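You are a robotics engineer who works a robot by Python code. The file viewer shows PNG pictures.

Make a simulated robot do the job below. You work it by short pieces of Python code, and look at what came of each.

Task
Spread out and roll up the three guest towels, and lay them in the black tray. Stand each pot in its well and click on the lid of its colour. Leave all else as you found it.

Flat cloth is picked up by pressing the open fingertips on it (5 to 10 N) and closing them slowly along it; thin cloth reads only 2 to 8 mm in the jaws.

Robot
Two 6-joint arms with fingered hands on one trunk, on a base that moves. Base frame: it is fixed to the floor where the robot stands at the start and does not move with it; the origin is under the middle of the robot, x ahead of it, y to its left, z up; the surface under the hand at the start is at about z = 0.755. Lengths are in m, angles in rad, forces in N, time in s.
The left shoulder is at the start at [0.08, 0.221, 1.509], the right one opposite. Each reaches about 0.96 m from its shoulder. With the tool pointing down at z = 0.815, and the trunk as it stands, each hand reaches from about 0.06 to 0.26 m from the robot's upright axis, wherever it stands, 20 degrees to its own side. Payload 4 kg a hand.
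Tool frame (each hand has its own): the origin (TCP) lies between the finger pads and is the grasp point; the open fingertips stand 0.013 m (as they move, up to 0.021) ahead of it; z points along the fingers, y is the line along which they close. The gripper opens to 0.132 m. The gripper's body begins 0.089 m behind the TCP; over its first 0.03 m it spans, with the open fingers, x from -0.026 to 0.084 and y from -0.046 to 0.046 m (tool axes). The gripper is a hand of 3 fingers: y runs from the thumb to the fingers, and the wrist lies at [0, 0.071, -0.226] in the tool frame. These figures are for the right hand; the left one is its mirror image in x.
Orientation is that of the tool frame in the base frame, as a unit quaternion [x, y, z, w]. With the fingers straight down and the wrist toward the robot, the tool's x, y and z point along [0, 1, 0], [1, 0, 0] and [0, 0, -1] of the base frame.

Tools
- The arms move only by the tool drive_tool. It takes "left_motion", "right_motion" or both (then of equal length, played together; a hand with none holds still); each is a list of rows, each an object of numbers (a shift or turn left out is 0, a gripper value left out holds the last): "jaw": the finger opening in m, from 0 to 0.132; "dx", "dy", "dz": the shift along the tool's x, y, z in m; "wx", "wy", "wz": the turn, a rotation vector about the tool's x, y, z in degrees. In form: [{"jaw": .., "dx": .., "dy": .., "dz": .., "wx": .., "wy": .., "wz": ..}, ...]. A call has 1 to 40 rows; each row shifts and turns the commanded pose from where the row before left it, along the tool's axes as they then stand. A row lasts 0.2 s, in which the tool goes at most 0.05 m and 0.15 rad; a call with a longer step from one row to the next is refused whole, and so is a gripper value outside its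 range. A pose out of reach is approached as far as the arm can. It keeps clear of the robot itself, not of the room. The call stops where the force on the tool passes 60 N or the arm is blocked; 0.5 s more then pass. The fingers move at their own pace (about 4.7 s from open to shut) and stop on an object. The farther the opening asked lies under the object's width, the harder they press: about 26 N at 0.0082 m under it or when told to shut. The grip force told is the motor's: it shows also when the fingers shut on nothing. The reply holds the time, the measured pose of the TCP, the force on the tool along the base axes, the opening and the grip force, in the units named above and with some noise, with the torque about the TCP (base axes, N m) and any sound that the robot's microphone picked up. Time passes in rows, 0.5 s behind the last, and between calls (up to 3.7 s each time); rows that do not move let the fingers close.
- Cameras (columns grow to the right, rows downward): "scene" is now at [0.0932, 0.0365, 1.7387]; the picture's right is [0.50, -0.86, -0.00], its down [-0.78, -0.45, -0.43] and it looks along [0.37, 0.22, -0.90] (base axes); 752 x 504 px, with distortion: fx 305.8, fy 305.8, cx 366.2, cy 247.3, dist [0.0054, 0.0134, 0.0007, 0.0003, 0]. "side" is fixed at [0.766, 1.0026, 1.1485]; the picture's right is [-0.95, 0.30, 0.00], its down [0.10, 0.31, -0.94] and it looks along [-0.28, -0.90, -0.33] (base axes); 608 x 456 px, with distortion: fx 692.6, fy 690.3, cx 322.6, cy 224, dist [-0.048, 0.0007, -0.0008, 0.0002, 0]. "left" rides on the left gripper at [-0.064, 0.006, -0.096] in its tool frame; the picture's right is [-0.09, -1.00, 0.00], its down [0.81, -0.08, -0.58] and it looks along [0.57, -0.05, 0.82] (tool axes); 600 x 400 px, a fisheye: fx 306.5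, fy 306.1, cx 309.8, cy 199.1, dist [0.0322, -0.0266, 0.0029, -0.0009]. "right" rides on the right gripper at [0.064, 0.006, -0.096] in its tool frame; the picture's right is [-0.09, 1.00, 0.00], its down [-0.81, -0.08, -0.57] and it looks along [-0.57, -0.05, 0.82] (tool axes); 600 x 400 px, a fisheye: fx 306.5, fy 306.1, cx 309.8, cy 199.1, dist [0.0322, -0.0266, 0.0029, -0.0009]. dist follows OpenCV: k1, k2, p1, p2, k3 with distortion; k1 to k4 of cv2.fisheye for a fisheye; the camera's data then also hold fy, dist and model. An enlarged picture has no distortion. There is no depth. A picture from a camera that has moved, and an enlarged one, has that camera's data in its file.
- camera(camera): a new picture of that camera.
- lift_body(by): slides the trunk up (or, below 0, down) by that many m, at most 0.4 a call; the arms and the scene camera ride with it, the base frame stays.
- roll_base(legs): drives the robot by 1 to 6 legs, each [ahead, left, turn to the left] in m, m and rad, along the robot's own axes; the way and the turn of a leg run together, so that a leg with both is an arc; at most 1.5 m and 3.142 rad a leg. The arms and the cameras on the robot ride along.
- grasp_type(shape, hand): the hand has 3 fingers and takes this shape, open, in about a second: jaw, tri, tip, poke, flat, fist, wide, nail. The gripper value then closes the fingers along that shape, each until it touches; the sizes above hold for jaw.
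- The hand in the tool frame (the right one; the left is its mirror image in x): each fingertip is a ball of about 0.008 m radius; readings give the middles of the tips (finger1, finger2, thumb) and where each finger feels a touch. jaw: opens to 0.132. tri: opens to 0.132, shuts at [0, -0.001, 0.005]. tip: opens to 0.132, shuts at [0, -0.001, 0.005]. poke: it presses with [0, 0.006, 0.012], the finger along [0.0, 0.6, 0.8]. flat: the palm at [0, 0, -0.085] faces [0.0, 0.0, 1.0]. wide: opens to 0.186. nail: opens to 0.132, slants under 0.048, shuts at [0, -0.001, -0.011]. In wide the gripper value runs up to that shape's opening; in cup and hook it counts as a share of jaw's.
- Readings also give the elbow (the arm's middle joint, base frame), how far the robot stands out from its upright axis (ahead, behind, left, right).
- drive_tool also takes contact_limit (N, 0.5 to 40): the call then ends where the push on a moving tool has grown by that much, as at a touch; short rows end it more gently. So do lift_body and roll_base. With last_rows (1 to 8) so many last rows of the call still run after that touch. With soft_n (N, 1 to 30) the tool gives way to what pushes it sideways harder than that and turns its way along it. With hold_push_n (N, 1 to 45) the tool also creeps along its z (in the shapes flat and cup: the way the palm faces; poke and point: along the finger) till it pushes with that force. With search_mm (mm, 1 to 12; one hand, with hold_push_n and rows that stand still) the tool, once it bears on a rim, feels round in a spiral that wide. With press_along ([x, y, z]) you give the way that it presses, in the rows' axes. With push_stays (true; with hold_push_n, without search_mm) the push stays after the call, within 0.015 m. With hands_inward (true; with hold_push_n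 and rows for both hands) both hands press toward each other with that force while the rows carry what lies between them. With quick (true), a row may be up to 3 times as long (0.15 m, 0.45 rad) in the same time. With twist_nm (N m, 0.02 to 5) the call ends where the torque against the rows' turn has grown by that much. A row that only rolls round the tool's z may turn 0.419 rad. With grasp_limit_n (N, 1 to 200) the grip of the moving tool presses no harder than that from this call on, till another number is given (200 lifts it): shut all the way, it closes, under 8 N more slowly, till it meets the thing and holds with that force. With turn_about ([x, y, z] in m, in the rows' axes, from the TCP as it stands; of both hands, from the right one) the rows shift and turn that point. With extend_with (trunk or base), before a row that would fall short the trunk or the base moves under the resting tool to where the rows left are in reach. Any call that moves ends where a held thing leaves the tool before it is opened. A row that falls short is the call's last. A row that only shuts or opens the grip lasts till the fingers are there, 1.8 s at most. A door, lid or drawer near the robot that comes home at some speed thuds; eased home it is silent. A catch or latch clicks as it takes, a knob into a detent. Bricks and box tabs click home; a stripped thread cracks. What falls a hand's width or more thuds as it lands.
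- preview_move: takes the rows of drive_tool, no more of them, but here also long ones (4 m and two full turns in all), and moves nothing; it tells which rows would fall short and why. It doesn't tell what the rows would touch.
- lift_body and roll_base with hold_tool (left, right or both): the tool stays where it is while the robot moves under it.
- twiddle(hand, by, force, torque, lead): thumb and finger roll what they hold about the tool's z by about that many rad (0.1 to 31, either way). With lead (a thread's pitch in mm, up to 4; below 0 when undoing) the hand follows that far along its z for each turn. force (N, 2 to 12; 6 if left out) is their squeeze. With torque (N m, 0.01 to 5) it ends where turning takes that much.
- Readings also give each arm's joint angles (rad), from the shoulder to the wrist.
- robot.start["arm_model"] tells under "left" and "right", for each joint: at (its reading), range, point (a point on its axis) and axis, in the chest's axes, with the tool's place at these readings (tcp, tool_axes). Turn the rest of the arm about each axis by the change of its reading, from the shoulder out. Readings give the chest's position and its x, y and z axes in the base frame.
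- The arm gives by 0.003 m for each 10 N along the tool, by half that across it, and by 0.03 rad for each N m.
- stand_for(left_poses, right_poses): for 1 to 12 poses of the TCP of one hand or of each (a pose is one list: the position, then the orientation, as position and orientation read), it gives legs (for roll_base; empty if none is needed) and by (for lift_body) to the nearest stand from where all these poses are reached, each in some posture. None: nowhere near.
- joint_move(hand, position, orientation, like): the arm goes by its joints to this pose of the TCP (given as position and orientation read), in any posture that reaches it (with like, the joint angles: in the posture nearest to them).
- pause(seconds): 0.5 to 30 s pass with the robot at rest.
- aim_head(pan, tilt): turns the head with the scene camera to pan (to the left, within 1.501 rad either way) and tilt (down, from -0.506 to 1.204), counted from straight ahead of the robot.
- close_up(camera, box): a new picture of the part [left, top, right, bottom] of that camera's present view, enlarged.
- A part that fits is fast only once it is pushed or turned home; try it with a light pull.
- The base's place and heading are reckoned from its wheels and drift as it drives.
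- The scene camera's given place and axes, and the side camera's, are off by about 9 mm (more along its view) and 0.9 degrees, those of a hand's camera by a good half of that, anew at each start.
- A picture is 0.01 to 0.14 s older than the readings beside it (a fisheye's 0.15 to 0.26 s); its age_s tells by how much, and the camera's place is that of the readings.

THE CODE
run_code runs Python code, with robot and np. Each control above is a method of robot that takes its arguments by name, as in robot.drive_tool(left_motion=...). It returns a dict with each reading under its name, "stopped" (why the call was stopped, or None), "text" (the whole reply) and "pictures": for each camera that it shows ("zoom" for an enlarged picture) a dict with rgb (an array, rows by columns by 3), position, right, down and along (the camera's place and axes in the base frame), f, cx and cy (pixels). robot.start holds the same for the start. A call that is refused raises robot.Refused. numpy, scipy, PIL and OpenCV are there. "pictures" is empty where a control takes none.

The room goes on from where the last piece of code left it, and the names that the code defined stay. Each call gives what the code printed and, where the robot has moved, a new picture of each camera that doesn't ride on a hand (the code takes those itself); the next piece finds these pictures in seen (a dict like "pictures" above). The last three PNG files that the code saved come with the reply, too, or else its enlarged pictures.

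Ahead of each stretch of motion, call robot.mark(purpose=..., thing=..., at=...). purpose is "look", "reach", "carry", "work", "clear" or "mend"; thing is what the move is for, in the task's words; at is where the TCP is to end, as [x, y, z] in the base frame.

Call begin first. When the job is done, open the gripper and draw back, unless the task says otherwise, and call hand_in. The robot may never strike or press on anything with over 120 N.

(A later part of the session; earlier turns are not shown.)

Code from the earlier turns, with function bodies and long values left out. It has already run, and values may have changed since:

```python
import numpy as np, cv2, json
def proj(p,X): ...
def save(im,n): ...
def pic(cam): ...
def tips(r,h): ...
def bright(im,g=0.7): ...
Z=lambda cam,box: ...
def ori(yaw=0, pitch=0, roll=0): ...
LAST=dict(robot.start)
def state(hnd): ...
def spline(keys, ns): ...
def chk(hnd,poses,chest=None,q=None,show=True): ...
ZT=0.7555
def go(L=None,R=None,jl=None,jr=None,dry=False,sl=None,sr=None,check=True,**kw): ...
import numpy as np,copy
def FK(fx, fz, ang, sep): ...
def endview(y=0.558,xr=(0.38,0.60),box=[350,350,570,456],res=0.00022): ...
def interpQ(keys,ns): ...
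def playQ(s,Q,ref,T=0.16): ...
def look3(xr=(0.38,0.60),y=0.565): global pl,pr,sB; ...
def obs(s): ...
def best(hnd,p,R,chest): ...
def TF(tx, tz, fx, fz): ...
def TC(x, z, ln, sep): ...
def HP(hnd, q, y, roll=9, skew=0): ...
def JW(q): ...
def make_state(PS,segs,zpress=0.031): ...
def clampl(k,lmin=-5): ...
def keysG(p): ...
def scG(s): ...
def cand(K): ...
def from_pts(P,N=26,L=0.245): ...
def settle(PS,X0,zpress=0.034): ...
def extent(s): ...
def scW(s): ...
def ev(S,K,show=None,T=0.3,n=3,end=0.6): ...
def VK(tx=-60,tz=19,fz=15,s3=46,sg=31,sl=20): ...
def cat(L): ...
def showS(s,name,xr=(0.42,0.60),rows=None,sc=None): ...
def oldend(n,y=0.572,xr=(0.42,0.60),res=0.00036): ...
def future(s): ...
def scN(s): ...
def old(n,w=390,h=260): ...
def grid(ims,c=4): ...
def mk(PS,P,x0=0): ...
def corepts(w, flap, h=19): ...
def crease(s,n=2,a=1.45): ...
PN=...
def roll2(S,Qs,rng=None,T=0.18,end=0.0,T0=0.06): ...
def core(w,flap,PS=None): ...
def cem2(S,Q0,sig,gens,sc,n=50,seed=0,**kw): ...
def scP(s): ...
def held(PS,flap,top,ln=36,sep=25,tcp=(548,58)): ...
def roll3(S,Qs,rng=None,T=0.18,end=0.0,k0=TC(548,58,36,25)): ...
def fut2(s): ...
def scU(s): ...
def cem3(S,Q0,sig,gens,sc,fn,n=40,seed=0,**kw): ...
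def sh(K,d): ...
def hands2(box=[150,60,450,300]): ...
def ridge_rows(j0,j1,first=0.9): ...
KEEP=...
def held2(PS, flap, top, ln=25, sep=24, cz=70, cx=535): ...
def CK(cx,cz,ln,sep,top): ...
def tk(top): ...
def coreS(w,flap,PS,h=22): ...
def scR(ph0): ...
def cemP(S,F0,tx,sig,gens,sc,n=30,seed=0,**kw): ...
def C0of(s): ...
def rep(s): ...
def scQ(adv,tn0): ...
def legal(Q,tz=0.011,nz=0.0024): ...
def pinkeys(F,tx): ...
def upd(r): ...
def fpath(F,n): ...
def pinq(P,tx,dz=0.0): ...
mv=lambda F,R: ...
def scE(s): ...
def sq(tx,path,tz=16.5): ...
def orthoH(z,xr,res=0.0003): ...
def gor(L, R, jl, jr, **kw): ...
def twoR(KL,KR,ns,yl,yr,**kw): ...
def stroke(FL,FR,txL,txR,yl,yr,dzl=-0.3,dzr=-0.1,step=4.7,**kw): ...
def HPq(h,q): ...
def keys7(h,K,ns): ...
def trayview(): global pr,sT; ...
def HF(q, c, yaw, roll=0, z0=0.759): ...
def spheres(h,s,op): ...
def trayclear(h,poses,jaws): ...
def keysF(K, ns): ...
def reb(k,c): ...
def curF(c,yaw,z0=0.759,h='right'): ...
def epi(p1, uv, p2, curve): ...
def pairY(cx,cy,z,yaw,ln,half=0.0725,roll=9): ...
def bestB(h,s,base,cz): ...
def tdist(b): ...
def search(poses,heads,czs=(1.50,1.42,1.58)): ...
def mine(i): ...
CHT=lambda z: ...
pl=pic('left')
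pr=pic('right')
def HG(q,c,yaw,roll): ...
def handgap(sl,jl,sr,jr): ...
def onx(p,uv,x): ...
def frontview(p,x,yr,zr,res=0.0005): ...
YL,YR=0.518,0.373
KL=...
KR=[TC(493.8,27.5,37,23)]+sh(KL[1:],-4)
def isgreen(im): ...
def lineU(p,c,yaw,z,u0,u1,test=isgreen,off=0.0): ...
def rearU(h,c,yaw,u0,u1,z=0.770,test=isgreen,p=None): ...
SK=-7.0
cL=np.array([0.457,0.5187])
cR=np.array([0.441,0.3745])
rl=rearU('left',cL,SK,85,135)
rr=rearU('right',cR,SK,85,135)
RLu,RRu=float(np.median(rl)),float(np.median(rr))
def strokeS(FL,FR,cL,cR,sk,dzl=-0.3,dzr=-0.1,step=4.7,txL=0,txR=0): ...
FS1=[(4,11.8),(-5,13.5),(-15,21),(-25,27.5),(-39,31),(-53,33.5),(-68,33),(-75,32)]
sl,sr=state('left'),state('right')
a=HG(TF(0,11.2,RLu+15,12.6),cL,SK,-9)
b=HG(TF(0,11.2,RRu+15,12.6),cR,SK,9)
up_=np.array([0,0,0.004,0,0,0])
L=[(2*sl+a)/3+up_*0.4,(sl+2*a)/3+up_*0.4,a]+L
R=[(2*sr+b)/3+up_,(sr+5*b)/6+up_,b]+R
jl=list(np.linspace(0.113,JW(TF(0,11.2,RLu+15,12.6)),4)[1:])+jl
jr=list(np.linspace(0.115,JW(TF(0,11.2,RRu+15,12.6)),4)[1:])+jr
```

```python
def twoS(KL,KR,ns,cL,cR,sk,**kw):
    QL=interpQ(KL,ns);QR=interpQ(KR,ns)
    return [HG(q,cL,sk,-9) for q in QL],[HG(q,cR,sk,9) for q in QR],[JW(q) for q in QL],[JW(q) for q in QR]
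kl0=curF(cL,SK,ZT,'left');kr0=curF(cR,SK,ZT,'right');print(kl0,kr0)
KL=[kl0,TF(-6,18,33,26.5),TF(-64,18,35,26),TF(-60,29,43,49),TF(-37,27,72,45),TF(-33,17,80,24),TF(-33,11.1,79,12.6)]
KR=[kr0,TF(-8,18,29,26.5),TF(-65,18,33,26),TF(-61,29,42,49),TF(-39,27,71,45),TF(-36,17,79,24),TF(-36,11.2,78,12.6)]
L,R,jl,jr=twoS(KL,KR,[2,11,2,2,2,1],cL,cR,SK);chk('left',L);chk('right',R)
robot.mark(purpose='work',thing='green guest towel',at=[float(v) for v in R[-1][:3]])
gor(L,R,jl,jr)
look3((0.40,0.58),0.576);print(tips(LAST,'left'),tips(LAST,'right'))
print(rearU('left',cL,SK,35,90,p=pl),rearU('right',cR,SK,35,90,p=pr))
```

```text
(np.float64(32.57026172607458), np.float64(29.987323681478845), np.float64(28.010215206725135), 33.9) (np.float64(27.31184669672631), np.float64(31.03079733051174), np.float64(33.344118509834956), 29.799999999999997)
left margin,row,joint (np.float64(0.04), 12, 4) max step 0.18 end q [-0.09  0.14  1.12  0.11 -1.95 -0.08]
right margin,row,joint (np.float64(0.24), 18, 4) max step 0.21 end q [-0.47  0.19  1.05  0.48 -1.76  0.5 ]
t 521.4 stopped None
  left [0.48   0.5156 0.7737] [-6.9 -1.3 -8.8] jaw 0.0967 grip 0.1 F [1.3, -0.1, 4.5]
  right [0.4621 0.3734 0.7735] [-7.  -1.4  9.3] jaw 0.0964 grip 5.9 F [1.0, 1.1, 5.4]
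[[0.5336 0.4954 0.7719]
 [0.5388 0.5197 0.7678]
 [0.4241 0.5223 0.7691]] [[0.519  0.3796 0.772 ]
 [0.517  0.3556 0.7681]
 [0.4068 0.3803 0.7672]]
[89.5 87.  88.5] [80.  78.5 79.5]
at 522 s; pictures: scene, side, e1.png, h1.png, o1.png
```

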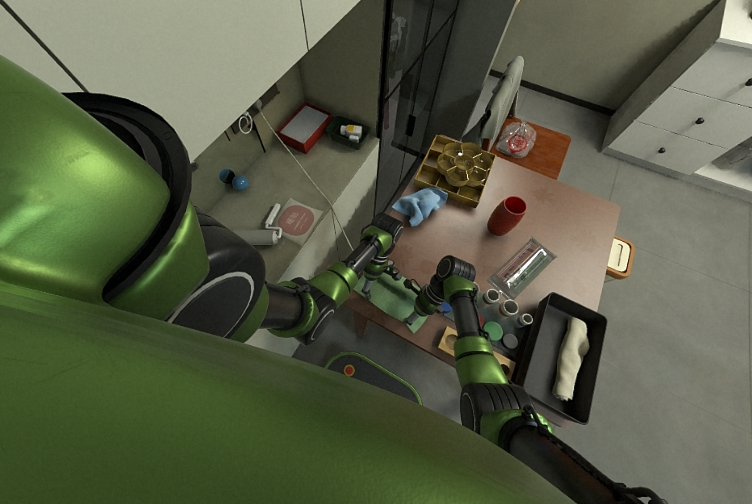

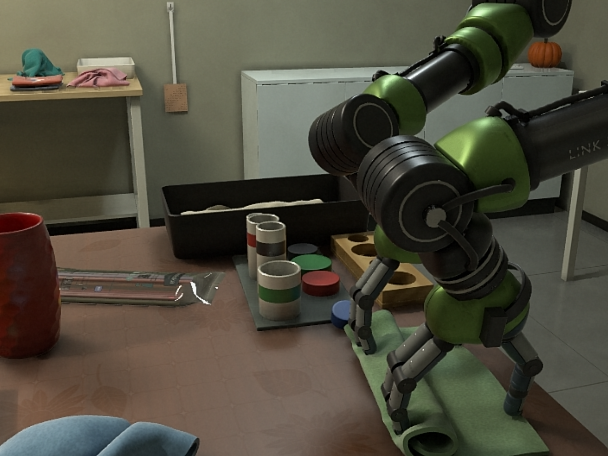

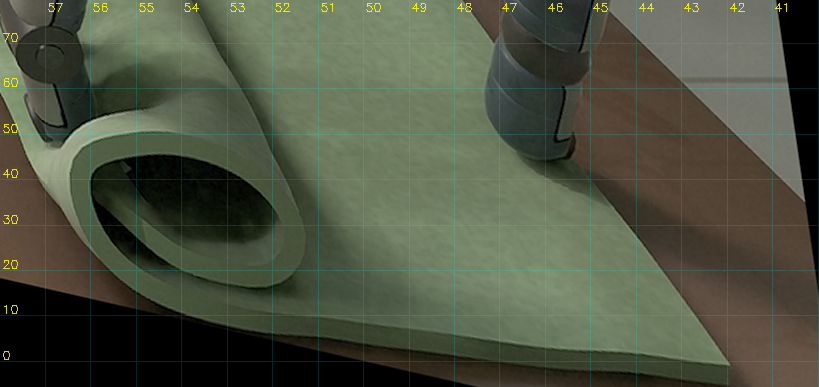

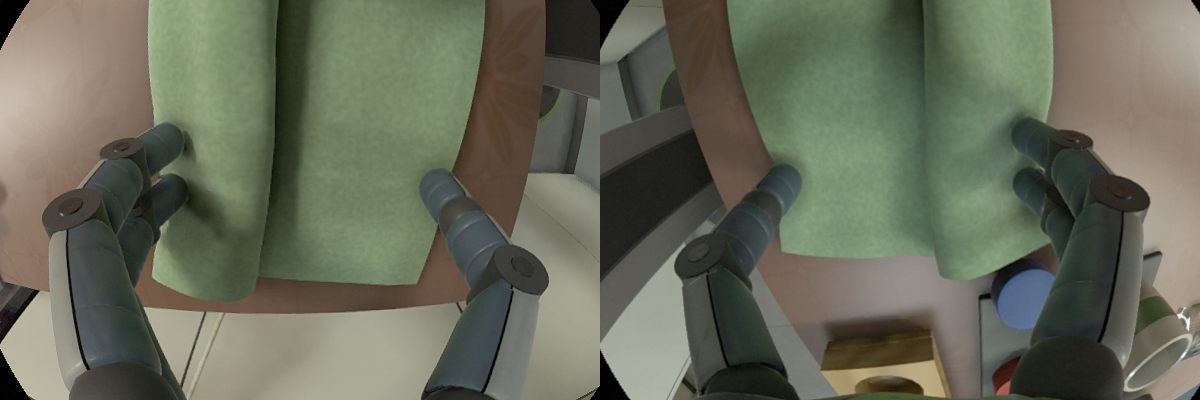

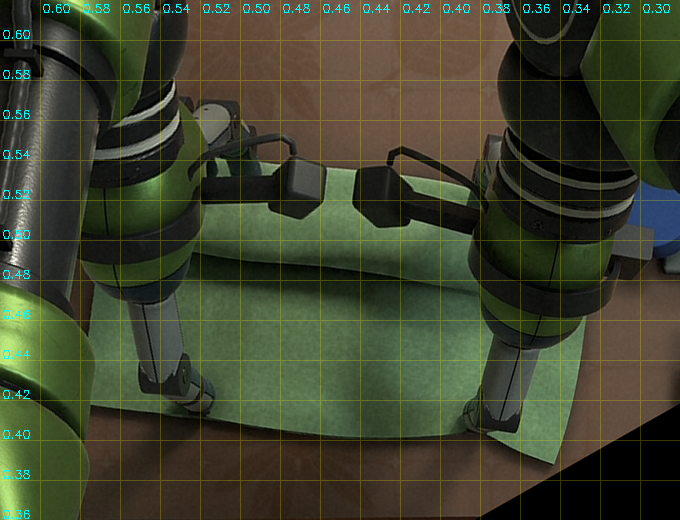

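```python
def fingerpath(h,c,sk,P,ns,tx,dz=-0.3):
    k0=curF(c,sk,ZT,h);pts=interpQ([k0[:2]]+list(P),ns);Q=pinq(pts,tx,dz)
    return [HG(q,c,sk,-9 if h=='left' else 9) for q in Q],[JW(q) for q in Q]
L,jl=fingerpath('left',cL,SK,[(81,44),(103,41),(109,14),(100,12.3)],[3,4,3,2],-33,-0.2)
chk('left',L)
robot.mark(purpose='mend',thing='green guest towel',at=[float(v) for v in L[-1][:3]])
gor(L,None,jl,None)
R,jr=fingerpath('right',cR,SK,[(80,44),(99,41),(105,14),(96,12.3)],[3,4,3,2],-35.5,-0.1)
chk('right',R)
gor(None,R,None,jr)
look3((0.42,0.60),0.576);print(tips(LAST,'left'),tips(LAST,'right'))
print(rearU('left',cL,SK,65,120,p=pl),rearU('right',cR,SK,60,120,p=pr))
```

```text
left margin,row,joint (np.float64(0.06), 11, 4) max step 0.14 end q [-0.09  0.17  1.07  0.11 -1.94 -0.08]
t 524.8 stopped None
  left [0.4897 0.5148 0.7712] [-7.1  0.2 -9.1] jaw 0.1203 grip 7.9 F [0.3, -0.3, 4.7]
right margin,row,joint (np.float64(0.25), 11, 4) max step 0.15 end q [-0.46  0.22  1.02  0.47 -1.76  0.49]
t 528.1 stopped None
  right [0.4692 0.3701 0.7704] [-7. -0.  9.] jaw 0.1166 grip 0.0 F [-0.2, -0.1, 3.9]
[[0.5465 0.4954 0.7684]
 [0.5511 0.5185 0.764 ]
 [0.4257 0.5223 0.7671]] [[0.5346 0.3747 0.7656]
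 [0.5331 0.3523 0.7636]
 [0.4015 0.3785 0.7662]]
[100.5  88.   88.5] [76.5 77.5 78. ]
at 528 s; pictures: scene, side, e1.png, h1.png, o1.png
```

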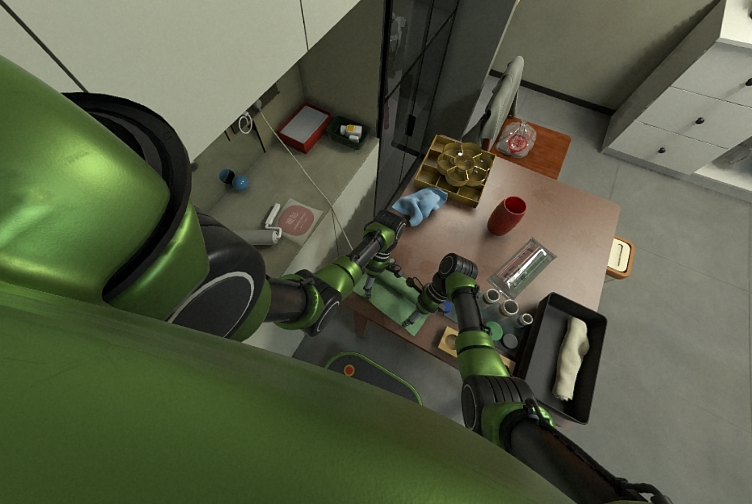

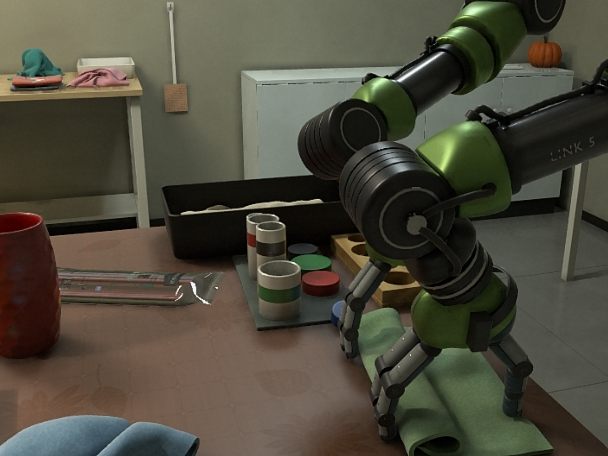

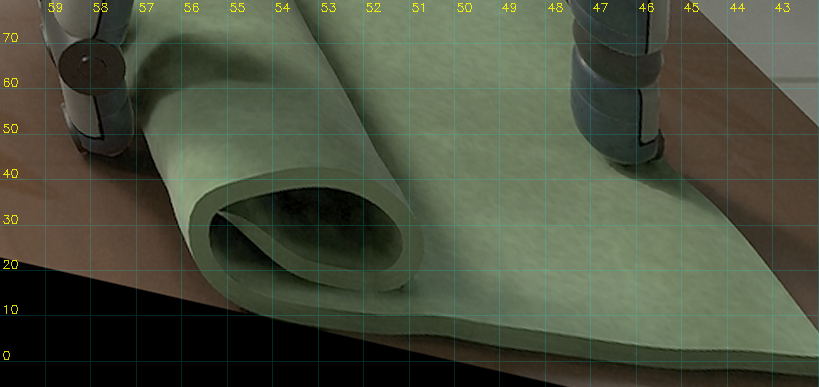

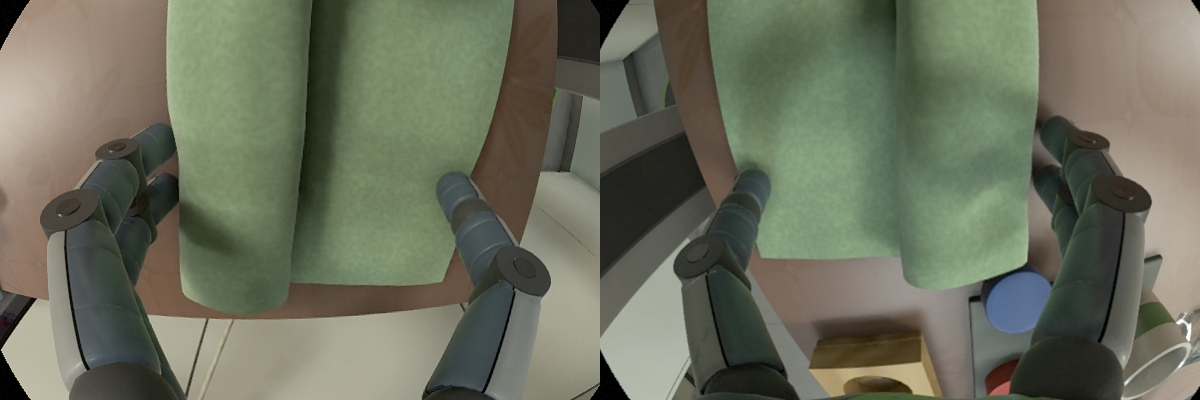

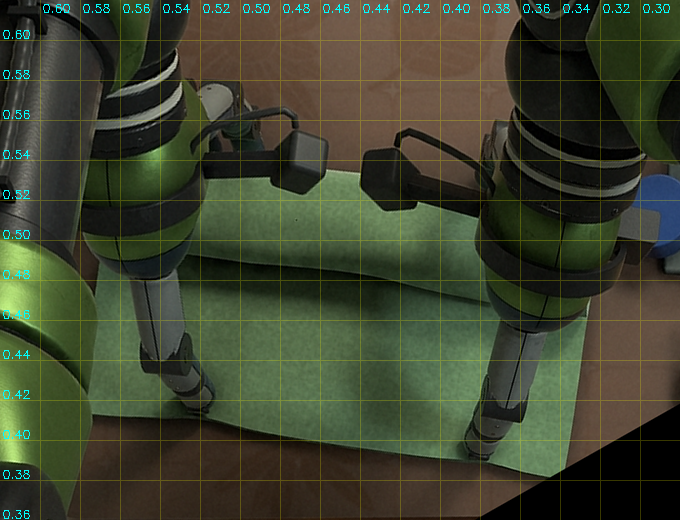

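```python
kl0=curF(cL,SK,ZT,'left');kr0=curF(cR,SK,ZT,'right');print(kl0,kr0)
FA=[(-5,13.5),(-15,21),(-25,27.5),(-39,31.5),(-53,34),(-68,34),(-78,33)]
L,R,jl,jr=strokeS([(97,12.4)]+mv([(4,12.2)]+FA,88),[(96,12.4)]+mv([(4,12.2)]+FA,78),cL,cR,SK,-0.1,0.1,txL=-32,txR=-39)
chk('left',L);chk('right',R)
robot.mark(purpose='work',thing='green guest towel',at=[float(v) for v in R[-1][:3]])
gor(L,R,jl,jr)
look3((0.40,0.58),0.58);print(tips(LAST,'left'),tips(LAST,'right'))
print(rearU('left',cL,SK,15,70,p=pl,z=0.775),rearU('right',cR,SK,5,70,p=pr,z=0.775))
```

```text
(np.float64(94.70971116766212), np.float64(10.972789547086318), np.float64(0.0677555569752744), 123.1) (np.float64(95.07741684296674), np.float64(10.420607738355937), np.float64(0.017741909703583487), 133.1)
left margin,row,joint (np.float64(0.06), 2, 4) max step 0.05 end q [-0.08 -0.25  1.59  0.11 -1.62 -0.14]
right margin,row,joint (np.float64(0.24), 0, 4) max step 0.06 end q [-0.74 -0.14  1.49  0.27 -1.43  0.73]
t 533.0 stopped None
  left [0.4439 0.5199 0.7815] [ -7.1 -24.9  -9. ] jaw 0.0232 grip 2.0 F [1.2, -0.8, -0.3]
  right [0.4194 0.3773 0.7822] [ -7.2 -26.6   9. ] jaw 0.0257 grip 0.0 F [-0.4, 0.3, 0.8]
[[0.4604 0.506  0.7885]
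 [0.4657 0.5283 0.7835]
 [0.4302 0.5211 0.7723]] [[0.4407 0.3866 0.7886]
 [0.4398 0.3632 0.7863]
 [0.4051 0.3799 0.7711]]
[40.5 41.  41.5] [24.  25.5 27. ]
at 533 s; pictures: scene, side, e1.png, h1.png, o1.png
```

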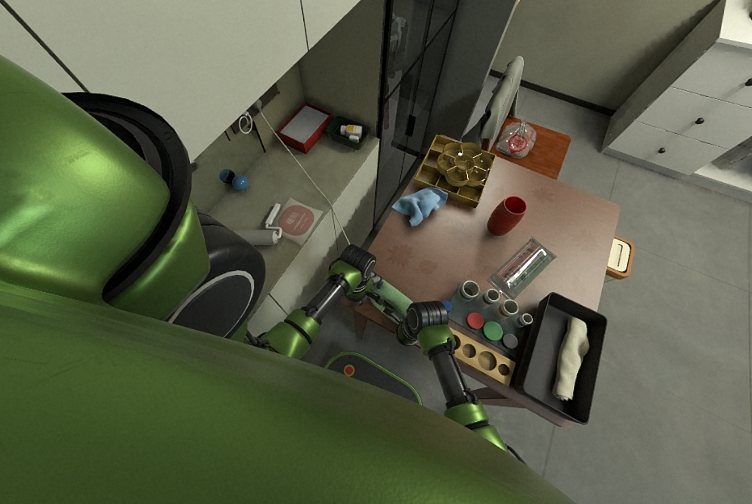

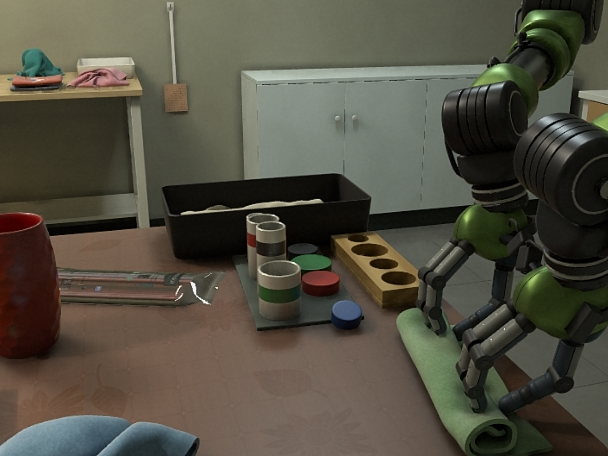

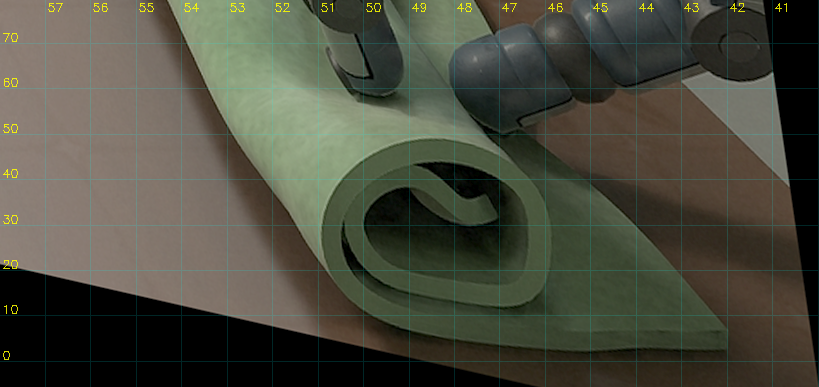

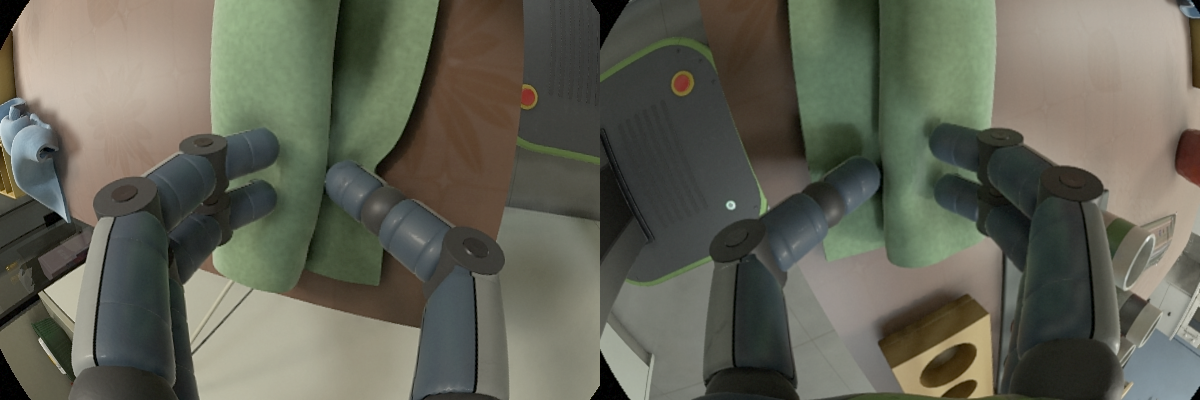

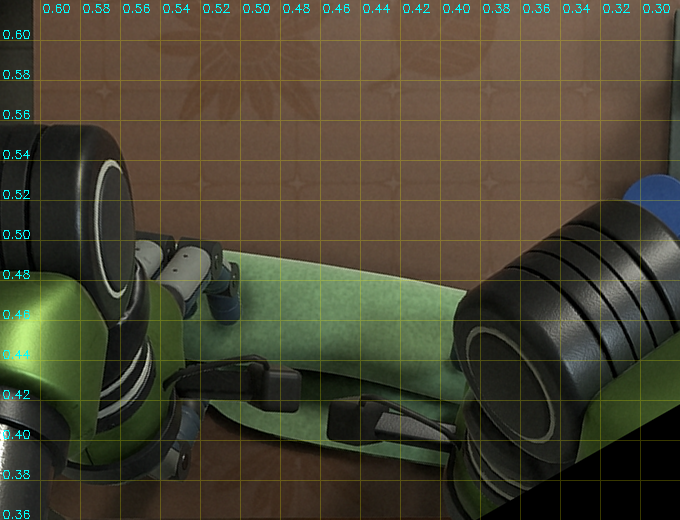

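```python
Pg=np.array([(424,5),(460,5),(488,6.5),(502,13),(506,27),(501,39),(485,44),(468,39),(461,27),(465,14),(480,11.5),(495,15),(501,27),(496,37),(489,38),(480,32),(474,31)],float)-[508.4,2.6]
G0=mk(PN,Pg);G0.X+=(-0.0024-G0.X.real.max(1))[:,None]
k=TF(-72,11.5,-34,33);playQ(G0,[TF(-72,20,-34,50),k,k],np.zeros(G0.B),0.15);print(np.round(obs(G0)),G0.turns());G0.frames=[]
def tryg(K,name):
    s=G0.take(np.arange(G0.B));x0=obs(s)[:,0]
    K=[TF(-72,11.5,-34,33),TF(-72,11.5,-30,55),TF(-72,11.3,18,45),TF(-72,11.3,16,12.5)]+K
    e=K[-1];K=K+[(e[0],e[1]+50,e[2],e[3]),(e[0],e[1]+50,35,e[3])]
    Q=np.array(K,float)[None].repeat(s.B,0);s.play(FK(*np.moveaxis(Q,-1,0)),[0.04,0.05,0.05]+[0.25]*(len(K)-4));s.frames=s.frames[2:];print(np.round(s.turns(),2));showS(s,name,xr=(-0.13,0.04))
tryg([TF(-72,11.3,2,12.4),TF(-72,11.6,-8,16),TF(-86,13,-15,22),TF(-95,10.5,-21,26),TF(-80,11,-26,25),TF(-68,14,-32,24)],'m1.png')
tryg([TF(-72,11.3,2,12.4),TF(-72,11.6,-6,14),TF(-88,14,-9,17),TF(-99,10.5,-11,19),TF(-76,11,-16,20),TF(-58,15,-21,21)],'m2.png')
```

```text
[[  7. -51. -82.]
 [  6. -53. -82.]
 [  7. -51. -82.]
 [  7. -52. -82.]] [1.5336 1.5333 1.5331 1.5333]
[1.5  1.79 1.66 1.5 ]
[1.42 1.18 1.51 1.32]
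at 533 s; pictures: m1.png, m2.png
```

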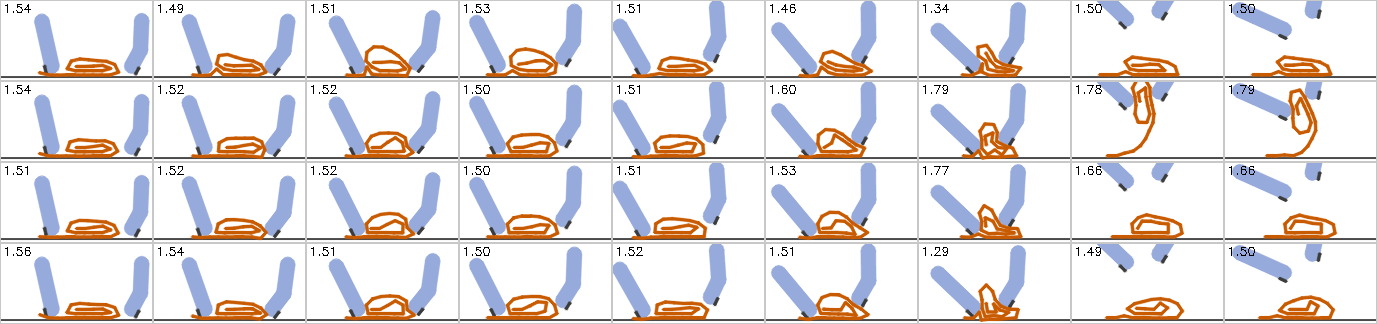

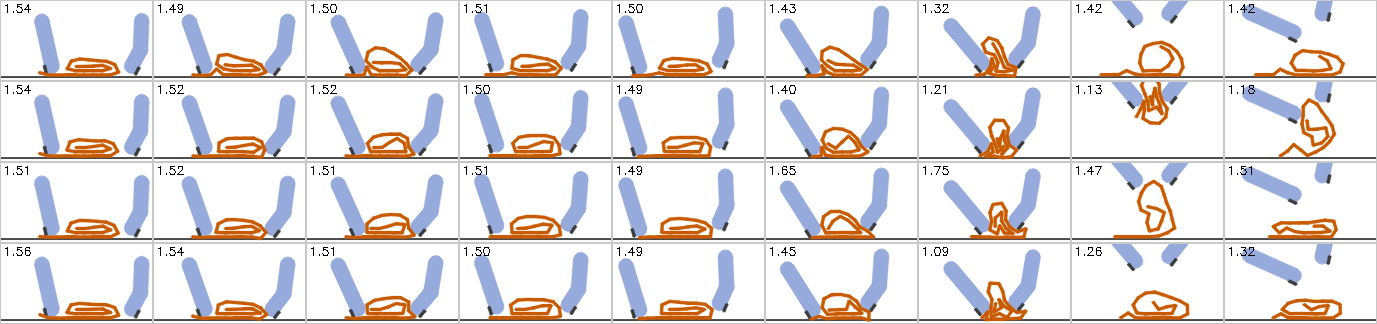

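```python
def kS(K,ns,c,yaw,roll):
    Q=interpQ(K,ns);n=len(Q);yw=np.broadcast_to(yaw,n);return [HG(q,c,y,roll) for q,y in zip(Q,yw)],[JW(q) for q in Q]
cL2=np.array([0.4235,0.523]);cR2=np.array([0.394,0.3805]);SK2=-10.0
kl0=curF(cL2,SK2,ZT,'left');kr0=curF(cR2,SK2,ZT,'right');print(np.round(kl0,1),np.round(kr0,1))
yw=np.linspace(-7,SK2,9)[1:]
L,jl=kS([kl0,TF(-4,19,41,31),TF(-36,19,41,30)],[2,6],cL2,yw,-9);R,jr=kS([kr0,TF(0,19,47,31),TF(-30,19,47,30)],[2,6],cR2,yw,9)
HL=[TF(-36,19,41,30),TF(-32,29,49,53),TF(-4,27,88,51),TF(0,16,99,27),TF(0,11.3,98,13),TF(0,11.2,86,12.8)]
HR=[TF(-30,19,47,30),TF(-27,29,53,53),TF(-4,27,87,51),TF(0,16,97,27),TF(0,11.4,96,13),TF(0,11.3,84,12.8)]
L2,jl2=kS(HL,[2,2,2,1,3],cL2,SK2,-9);R3,jr3=kS(HR,[2,2,2,1,3],cR2,SK2,9)
LL=L+L2+[L2[-1]]*9;RR=R+[R[-1]]*9+R3;JL=jl+jl2+[jl2[-1]]*9;JR=jr+[jr[-1]]*9+jr3
chk('left',LL);chk('right',RR);print(min(handgap(a,j,b,k)[0] for a,j,b,k in zip(LL,JL,RR,JR)))
robot.mark(purpose='work',thing='green guest towel',at=[float(v) for v in RR[-1][:3]])
gor(LL,RR,JL,JR)
look3((0.40,0.58),0.58);print(tips(LAST,'left'),tips(LAST,'right'))
print(rearU('left',cL2,SK2,50,110,p=pl,z=0.775),rearU('right',cR2,SK2,50,110,p=pr,z=0.775))
```

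```text
[40.5 30.3 24.9 39.7] [46.4 32.1 26.6 42.2]
left margin,row,joint (np.float64(0.04), 16, 4) max step 0.14 end q [-0.11  0.1   1.18  0.08 -1.96 -0.12]
right margin,row,joint (np.float64(0.26), 24, 4) max step 0.13 end q [-0.5   0.11  1.16  0.52 -1.75  0.58]
0.0099
t 539.2 stopped None
  left [0.4654 0.5159 0.7723] [-10.2  -0.9  -8.7] jaw 0.0698 grip 0.0 F [0.7, -0.3, 1.3]
  right [0.4352 0.3739 0.7718] [-9.9 -0.8  9. ] jaw 0.0546 grip 2.9 F [0.1, -0.2, 1.0]
[[0.5049 0.4968 0.7701]
 [0.5087 0.5198 0.7661]
 [0.4216 0.5232 0.7674]] [[0.4718 0.3801 0.7703]
 [0.4695 0.3566 0.7651]
 [0.4016 0.3803 0.7688]]
[76.5 76.5 76.5] [81.5 65.5 67.5]
at 539 s; pictures: scene, side, e1.png, h1.png, o1.png
```

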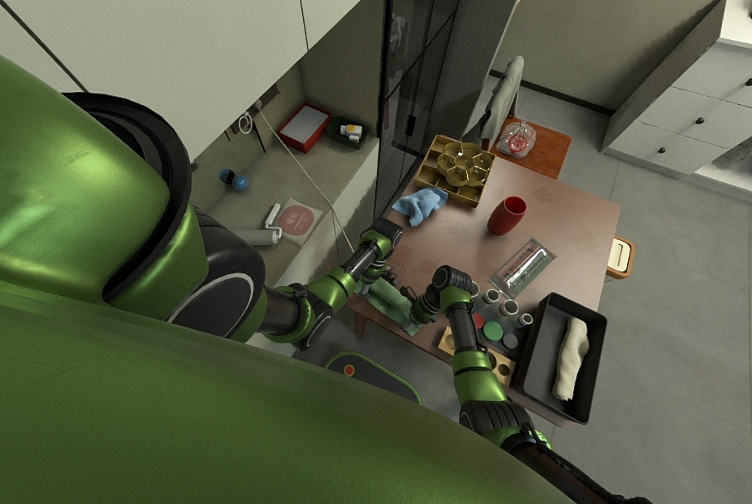

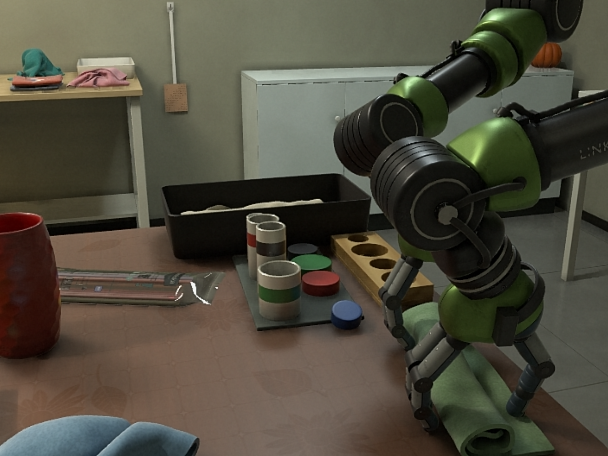

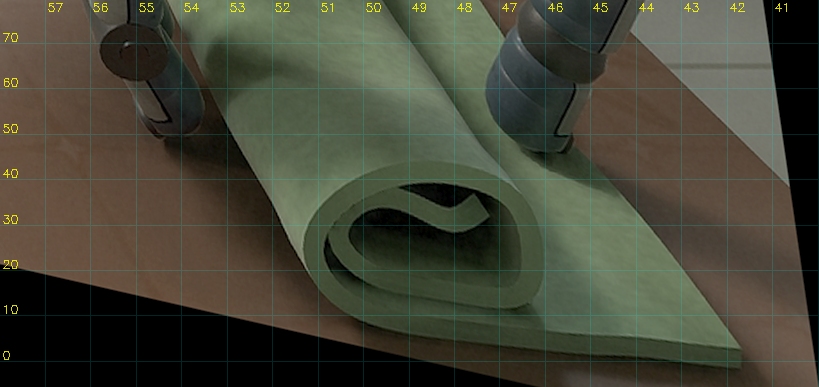

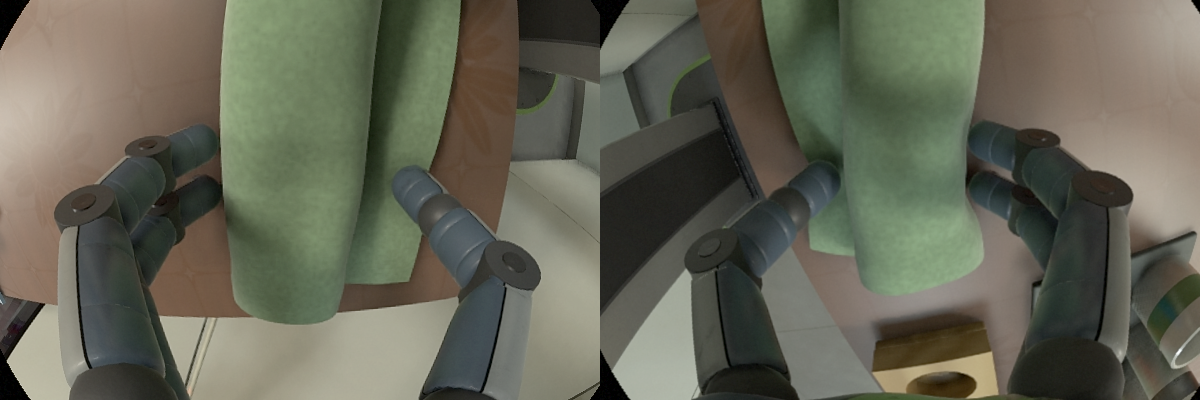

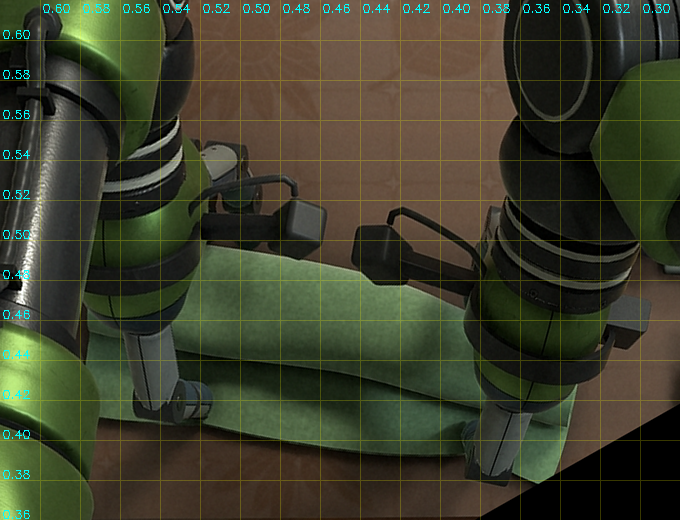

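```python
kl0=curF(cL2,SK2,ZT,'left');kr0=curF(cR2,SK2,ZT,'right');print(np.round(kl0,1),np.round(kr0,1))
KL=[kl0,TF(-2,11.2,79,12.2),TF(-2,11.5,70,14.5),TF(-2,12.3,60,21.5),TF(-4,13.3,50,28),TF(-14,15,36,32),TF(-24,16,23,33),TF(-29,16,15,32.5)]
KR=[kr0,TF(2,11.5,72,12.2),TF(-3,11.7,63,14.5),TF(-6,12.5,53,21.5),TF(-11,13.6,43,28),TF(-20,15,30,32),TF(-29,16,18,33),TF(-34,16,10,32.5)]
ns=[2,2,2,2,3,2,2]
L,jl=kS(KL,ns,cL2,SK2,-9);R,jr=kS(KR,ns,cR2,SK2,9);chk('left',L);chk('right',R);print(np.round(jl,3),np.round(jr,3))
robot.mark(purpose='work',thing='green guest towel',at=[float(v) for v in R[-1][:3]])
gor(L,R,jl,jr)
look3((0.38,0.56),0.586);print(tips(LAST,'left'),tips(LAST,'right'))
print(rearU('left',cL2,SK2,20,80,p=pl,z=0.775),rearU('right',cR2,SK2,15,80,p=pr,z=0.775))
```

```text
[85.7 13.   0.9 86.3] [77.3 12.3  0.8 71.1]
left margin,row,joint (np.float64(0.04), 2, 4) max step 0.07 end q [-0.07 -0.28  1.62  0.09 -1.7  -0.19]
right margin,row,joint (np.float64(0.26), 1, 4) max step 0.06 end q [-0.79 -0.17  1.53  0.35 -1.47  0.82]
[0.068 0.065 0.06  0.056 0.051 0.046 0.042 0.039 0.038 0.037 0.036 0.035
 0.033 0.032 0.03 ] [0.054 0.054 0.052 0.05  0.046 0.043 0.041 0.039 0.038 0.037 0.036 0.035
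 0.033 0.032 0.03 ]
t 543.0 stopped None
  left [0.4154 0.5245 0.784 ] [ -9.9 -20.7  -9.2] jaw 0.0298 grip 0.0 F [1.2, -1.1, -1.0]
  right [0.3805 0.3827 0.7839] [ -9.9 -20.7   8.9] jaw 0.0319 grip 0.2 F [0.0, 0.1, 0.6]
[[0.4349 0.5083 0.7902]
 [0.4407 0.5311 0.7856]
 [0.3949 0.5279 0.772 ]] [[0.4049 0.391  0.7899]
 [0.4021 0.3683 0.7852]
 [0.3599 0.3865 0.7718]]
[29.  28.5 28.5] [17.  18.5 20. ]
at 544 s; pictures: scene, side, e1.png, h1.png, o1.png
```

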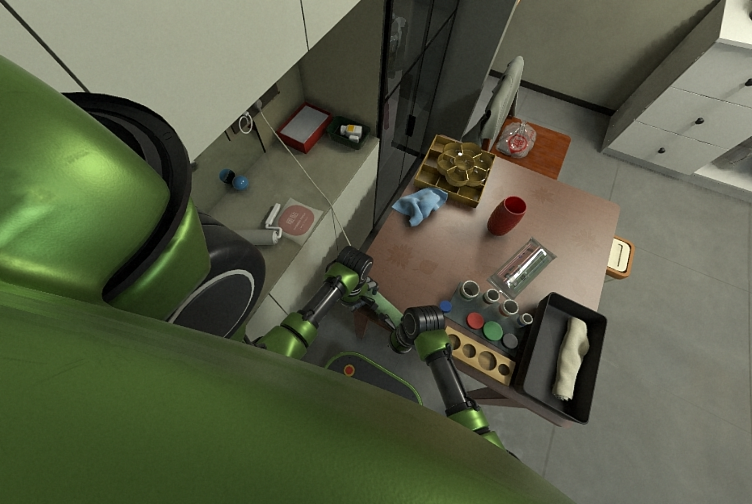

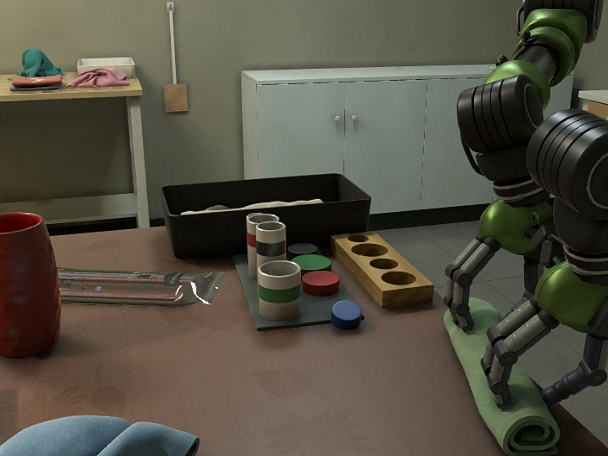

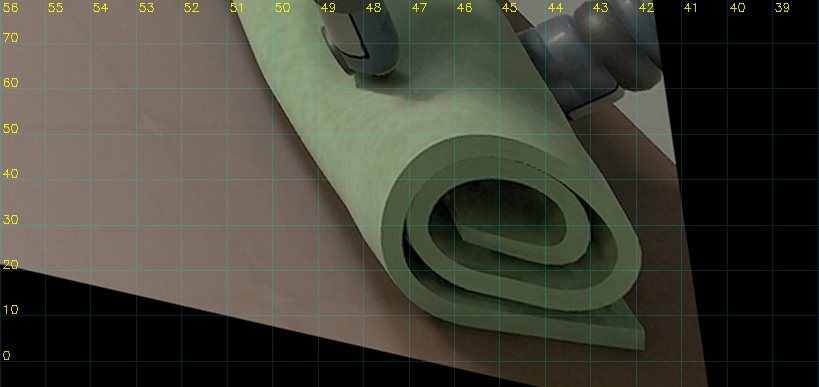

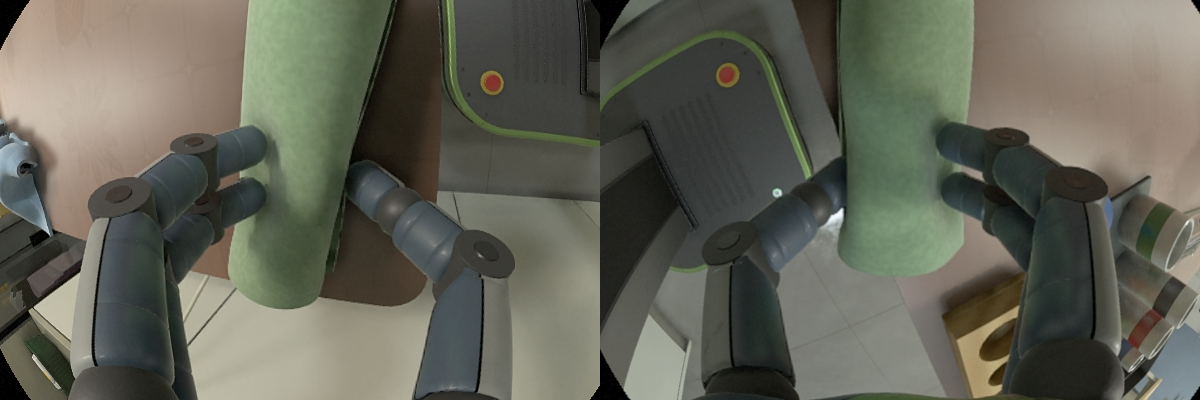

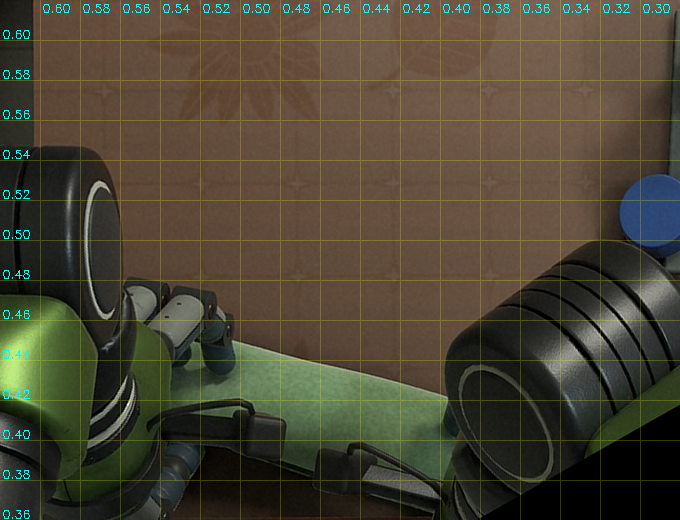

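```python
KEEP['greenend']=endview(0.586,(0.38,0.56))
kl0=curF(cL2,SK2,ZT,'left');kr0=curF(cR2,SK2,ZT,'right');print(np.round(kl0,1),np.round(kr0,1))
for cz in(1.50,1.585):
  for yb in(0.06,0.10,0.14):
    o=[]
    for (cx,cy,z,yw,ln) in[(0.54,-0.05,0.955,90,33),(0.54,-0.045,0.87,90,33),(0.54,-0.005,0.787,90,33),(0.54,-0.005,0.787,90,22),(0.52,0.02,0.955,65,36),(0.48,0.10,0.94,35,38)]:
        a,b=pairY(cx,cy,z,yw,ln);o.append((round(bestB('left',a,(0.07,yb,0),cz)[0],2),round(bestB('right',b,(0.07,yb,0),cz)[0],2)))
    print(cz,yb,np.array(o).T.tolist())
```

```text
[15.  32.5 20.7 46.3] [10.6 32.8 20.7 48.4]
1.5 0.06 [[0.41, 0.58, 0.63, 0.75, 0.32, 0.36], [0.13, 0.38, 0.61, 0.58, 0.07, 0.15]]
1.5 0.1 [[0.45, 0.53, 0.57, 0.68, 0.33, 0.35], [0.14, 0.39, 0.66, 0.63, 0.06, 0.14]]
1.5 0.14 [[0.49, 0.49, 0.52, 0.63, 0.35, 0.34], [0.15, 0.4, 0.69, 0.63, 0.07, 0.13]]
1.585 0.06 [[0.58, 0.57, -9.0, 0.65, 0.56, 0.6], [0.38, 0.65, -9.0, -9.0, 0.32, 0.4]]
1.585 0.1 [[0.53, 0.52, -9.0, 0.33, 0.57, 0.6], [0.39, 0.67, -9.0, -9.0, 0.31, 0.39]]
1.585 0.14 [[0.48, -9.0, -9.0, -9.0, 0.59, 0.59], [0.4, 0.67, -9.0, -9.0, 0.31, 0.38]]
at 544 s; pictures: 1143_zoom.png
```

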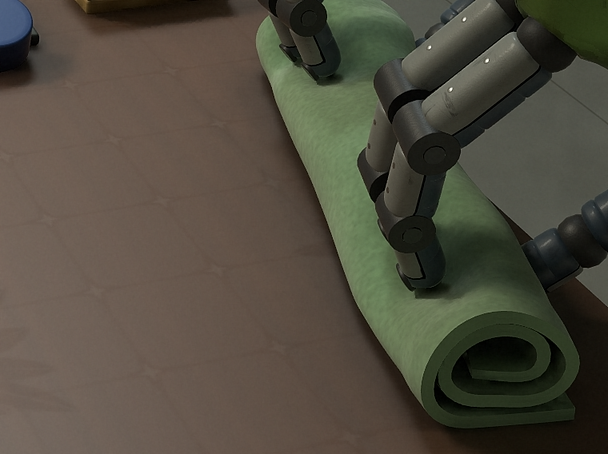

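```python
KL=[kl0,TF(-25,14,15,29.5),TF(-17,14.5,13,27)];KR=[kr0,TF(-30,14,10,29.5),TF(-22,14.5,8,27)]
L,jl=kS(KL,[2,3],cL2,SK2,-9);R,jr=kS(KR,[2,3],cR2,SK2,9);print(np.round(jl,3))
robot.mark(purpose='carry',thing='green guest towel',at=[0.54,-0.005,0.787])
gor(L+[L[-1]]*2,R+[R[-1]]*2,jl+[jl[-1]]*2,jr+[jr[-1]]*2,grasp_limit_n=5)
d=np.array([0.02,-0.003,0.05,0,-5,0])
L=spline([state('left'),state('left')+d],[4]);R=spline([state('right'),state('right')+d],[4])
gor(L,R,None,None)
save(bright(Z('side',[400,240,608,456])['rgb']),'e1.png');hands2([100,20,500,340])
```

```text
[0.028 0.026 0.024 0.02  0.016]
t 546.0 stopped None
  left [0.4197 0.5234 0.7806] [-10.1 -22.7  -8.9] jaw 0.017 grip 4.0 F [0.3, -0.3, -0.3]
  right [0.3852 0.3821 0.7809] [-10.1 -22.4   9.2] jaw 0.0186 grip 5.1 F [-0.4, 0.6, 1.0]
t 548.4 stopped None
  left [0.4406 0.5214 0.8309] [-10.  -27.7  -9. ] jaw 0.0127 grip 0.6 F [0.8, -1.0, -1.4]
  right [0.4052 0.3796 0.8307] [ -9.9 -27.7   9.1] jaw 0.0136 grip 0.7 F [-0.5, 0.1, 0.1]
at 548 s; pictures: scene, side, e1.png, h1.png
```

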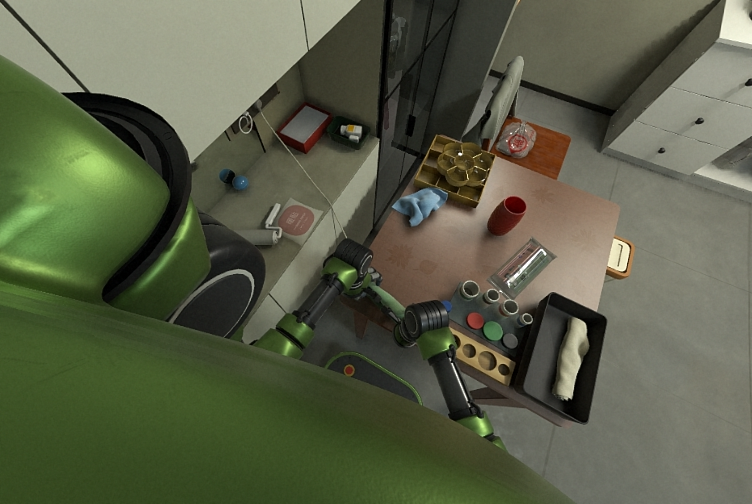

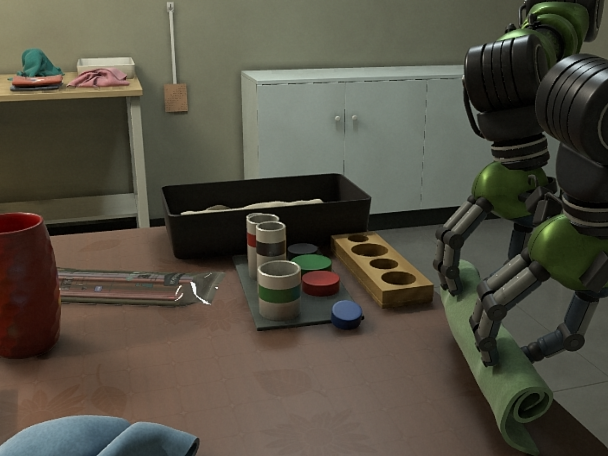

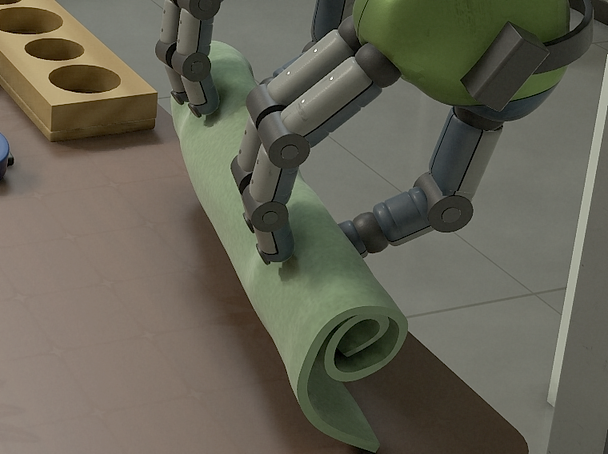

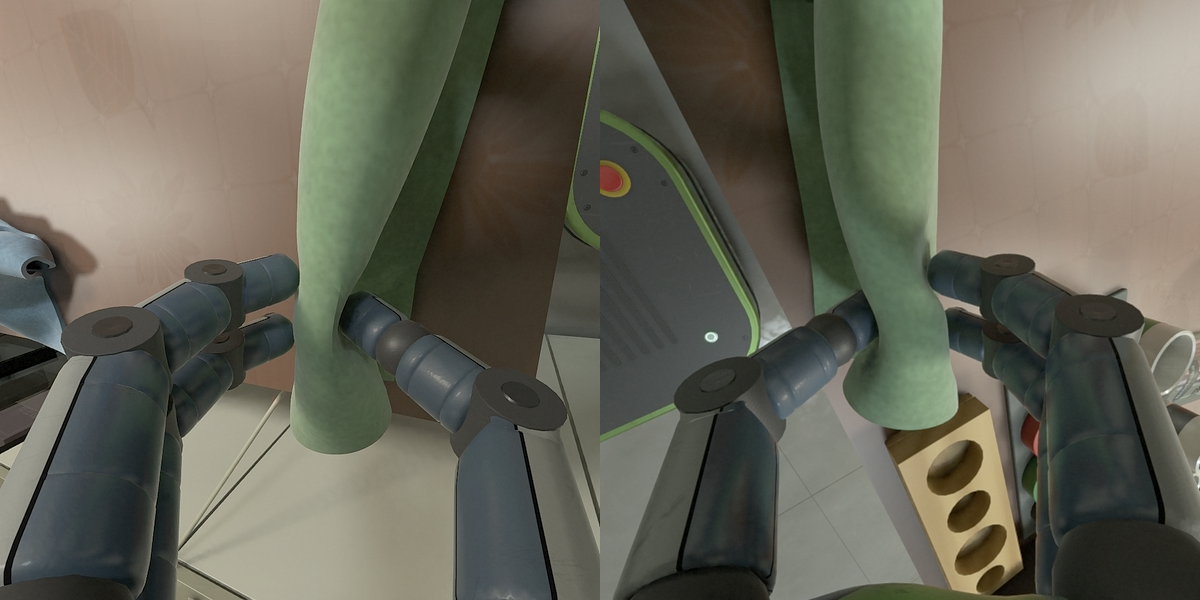

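```python
def pathY(K,ns,half=0.073):
    P=[pairY(*k,half=half) for k in K]
    # interpolate the pair's own numbers so that the spacing stays
    sl,sr=state('left'),state('right');c=(sl[:3]+sr[:3])/2;d=sl[:2]-sr[:2];k0=np.r_[c,np.degrees(np.arctan2(-d[0],d[1])),-(sl[4]+sr[4])/2]
    Q=interpQ([k0]+[np.array(k,float) for k in K],ns);P=[pairY(*q,half=half) for q in Q];a,b=pairY(*k0,half=half);n=min(4,len(P))
    L=[p[0]+(sl-a)*max(0,1-(i+1)/n) for i,p in enumerate(P)];R=[p[1]+(sr-b)*max(0,1-(i+1)/n) for i,p in enumerate(P)]
    return L,R
L,R=pathY([(0.45,0.43,0.905,2,36),(0.485,0.36,0.95,35,40),(0.52,0.28,0.958,65,38),(0.54,0.21,0.958,90,34)],[4,5,5,4])
go(L,R,0.009,0.009,dry=True)
```

```text
left margin,row,joint (np.float64(0.3), 0, 4) max step 0.25 end q [-1.    0.38  1.34 -0.04 -1.56  2.47]
right margin,row,joint (np.float64(0.08), 12, 4) max step 0.22 end q [-0.01  0.33  1.42 -0.12 -1.87 -1.68]
18 rows; left hand would fall short: row 15, 16 (row 15: the arm would meet the other arm; short by 0.008 m and 0.035 rad; another posture of the arm reaches the last pose; with extend_with the robot looks for a place from which the rows are in reach)
right hand would fall short: row 16 (row 16: the arm would meet the other arm; short by 0.007 m and 0.07 rad; another posture of the arm reaches the last pose; with extend_with the robot looks for a place from which the rows are in reach)
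left fingertips at the last pose, as now bent (base frame): [[0.48, 0.224, 0.963], [0.456, 0.226, 0.961], [0.468, 0.199, 0.946]]
right fingertips at the last pose, as now bent (base frame): [[0.6, 0.223, 0.963], [0.623, 0.225, 0.961], [0.612, 0.199, 0.946]]
at 548 s; pictures: scene, side
```

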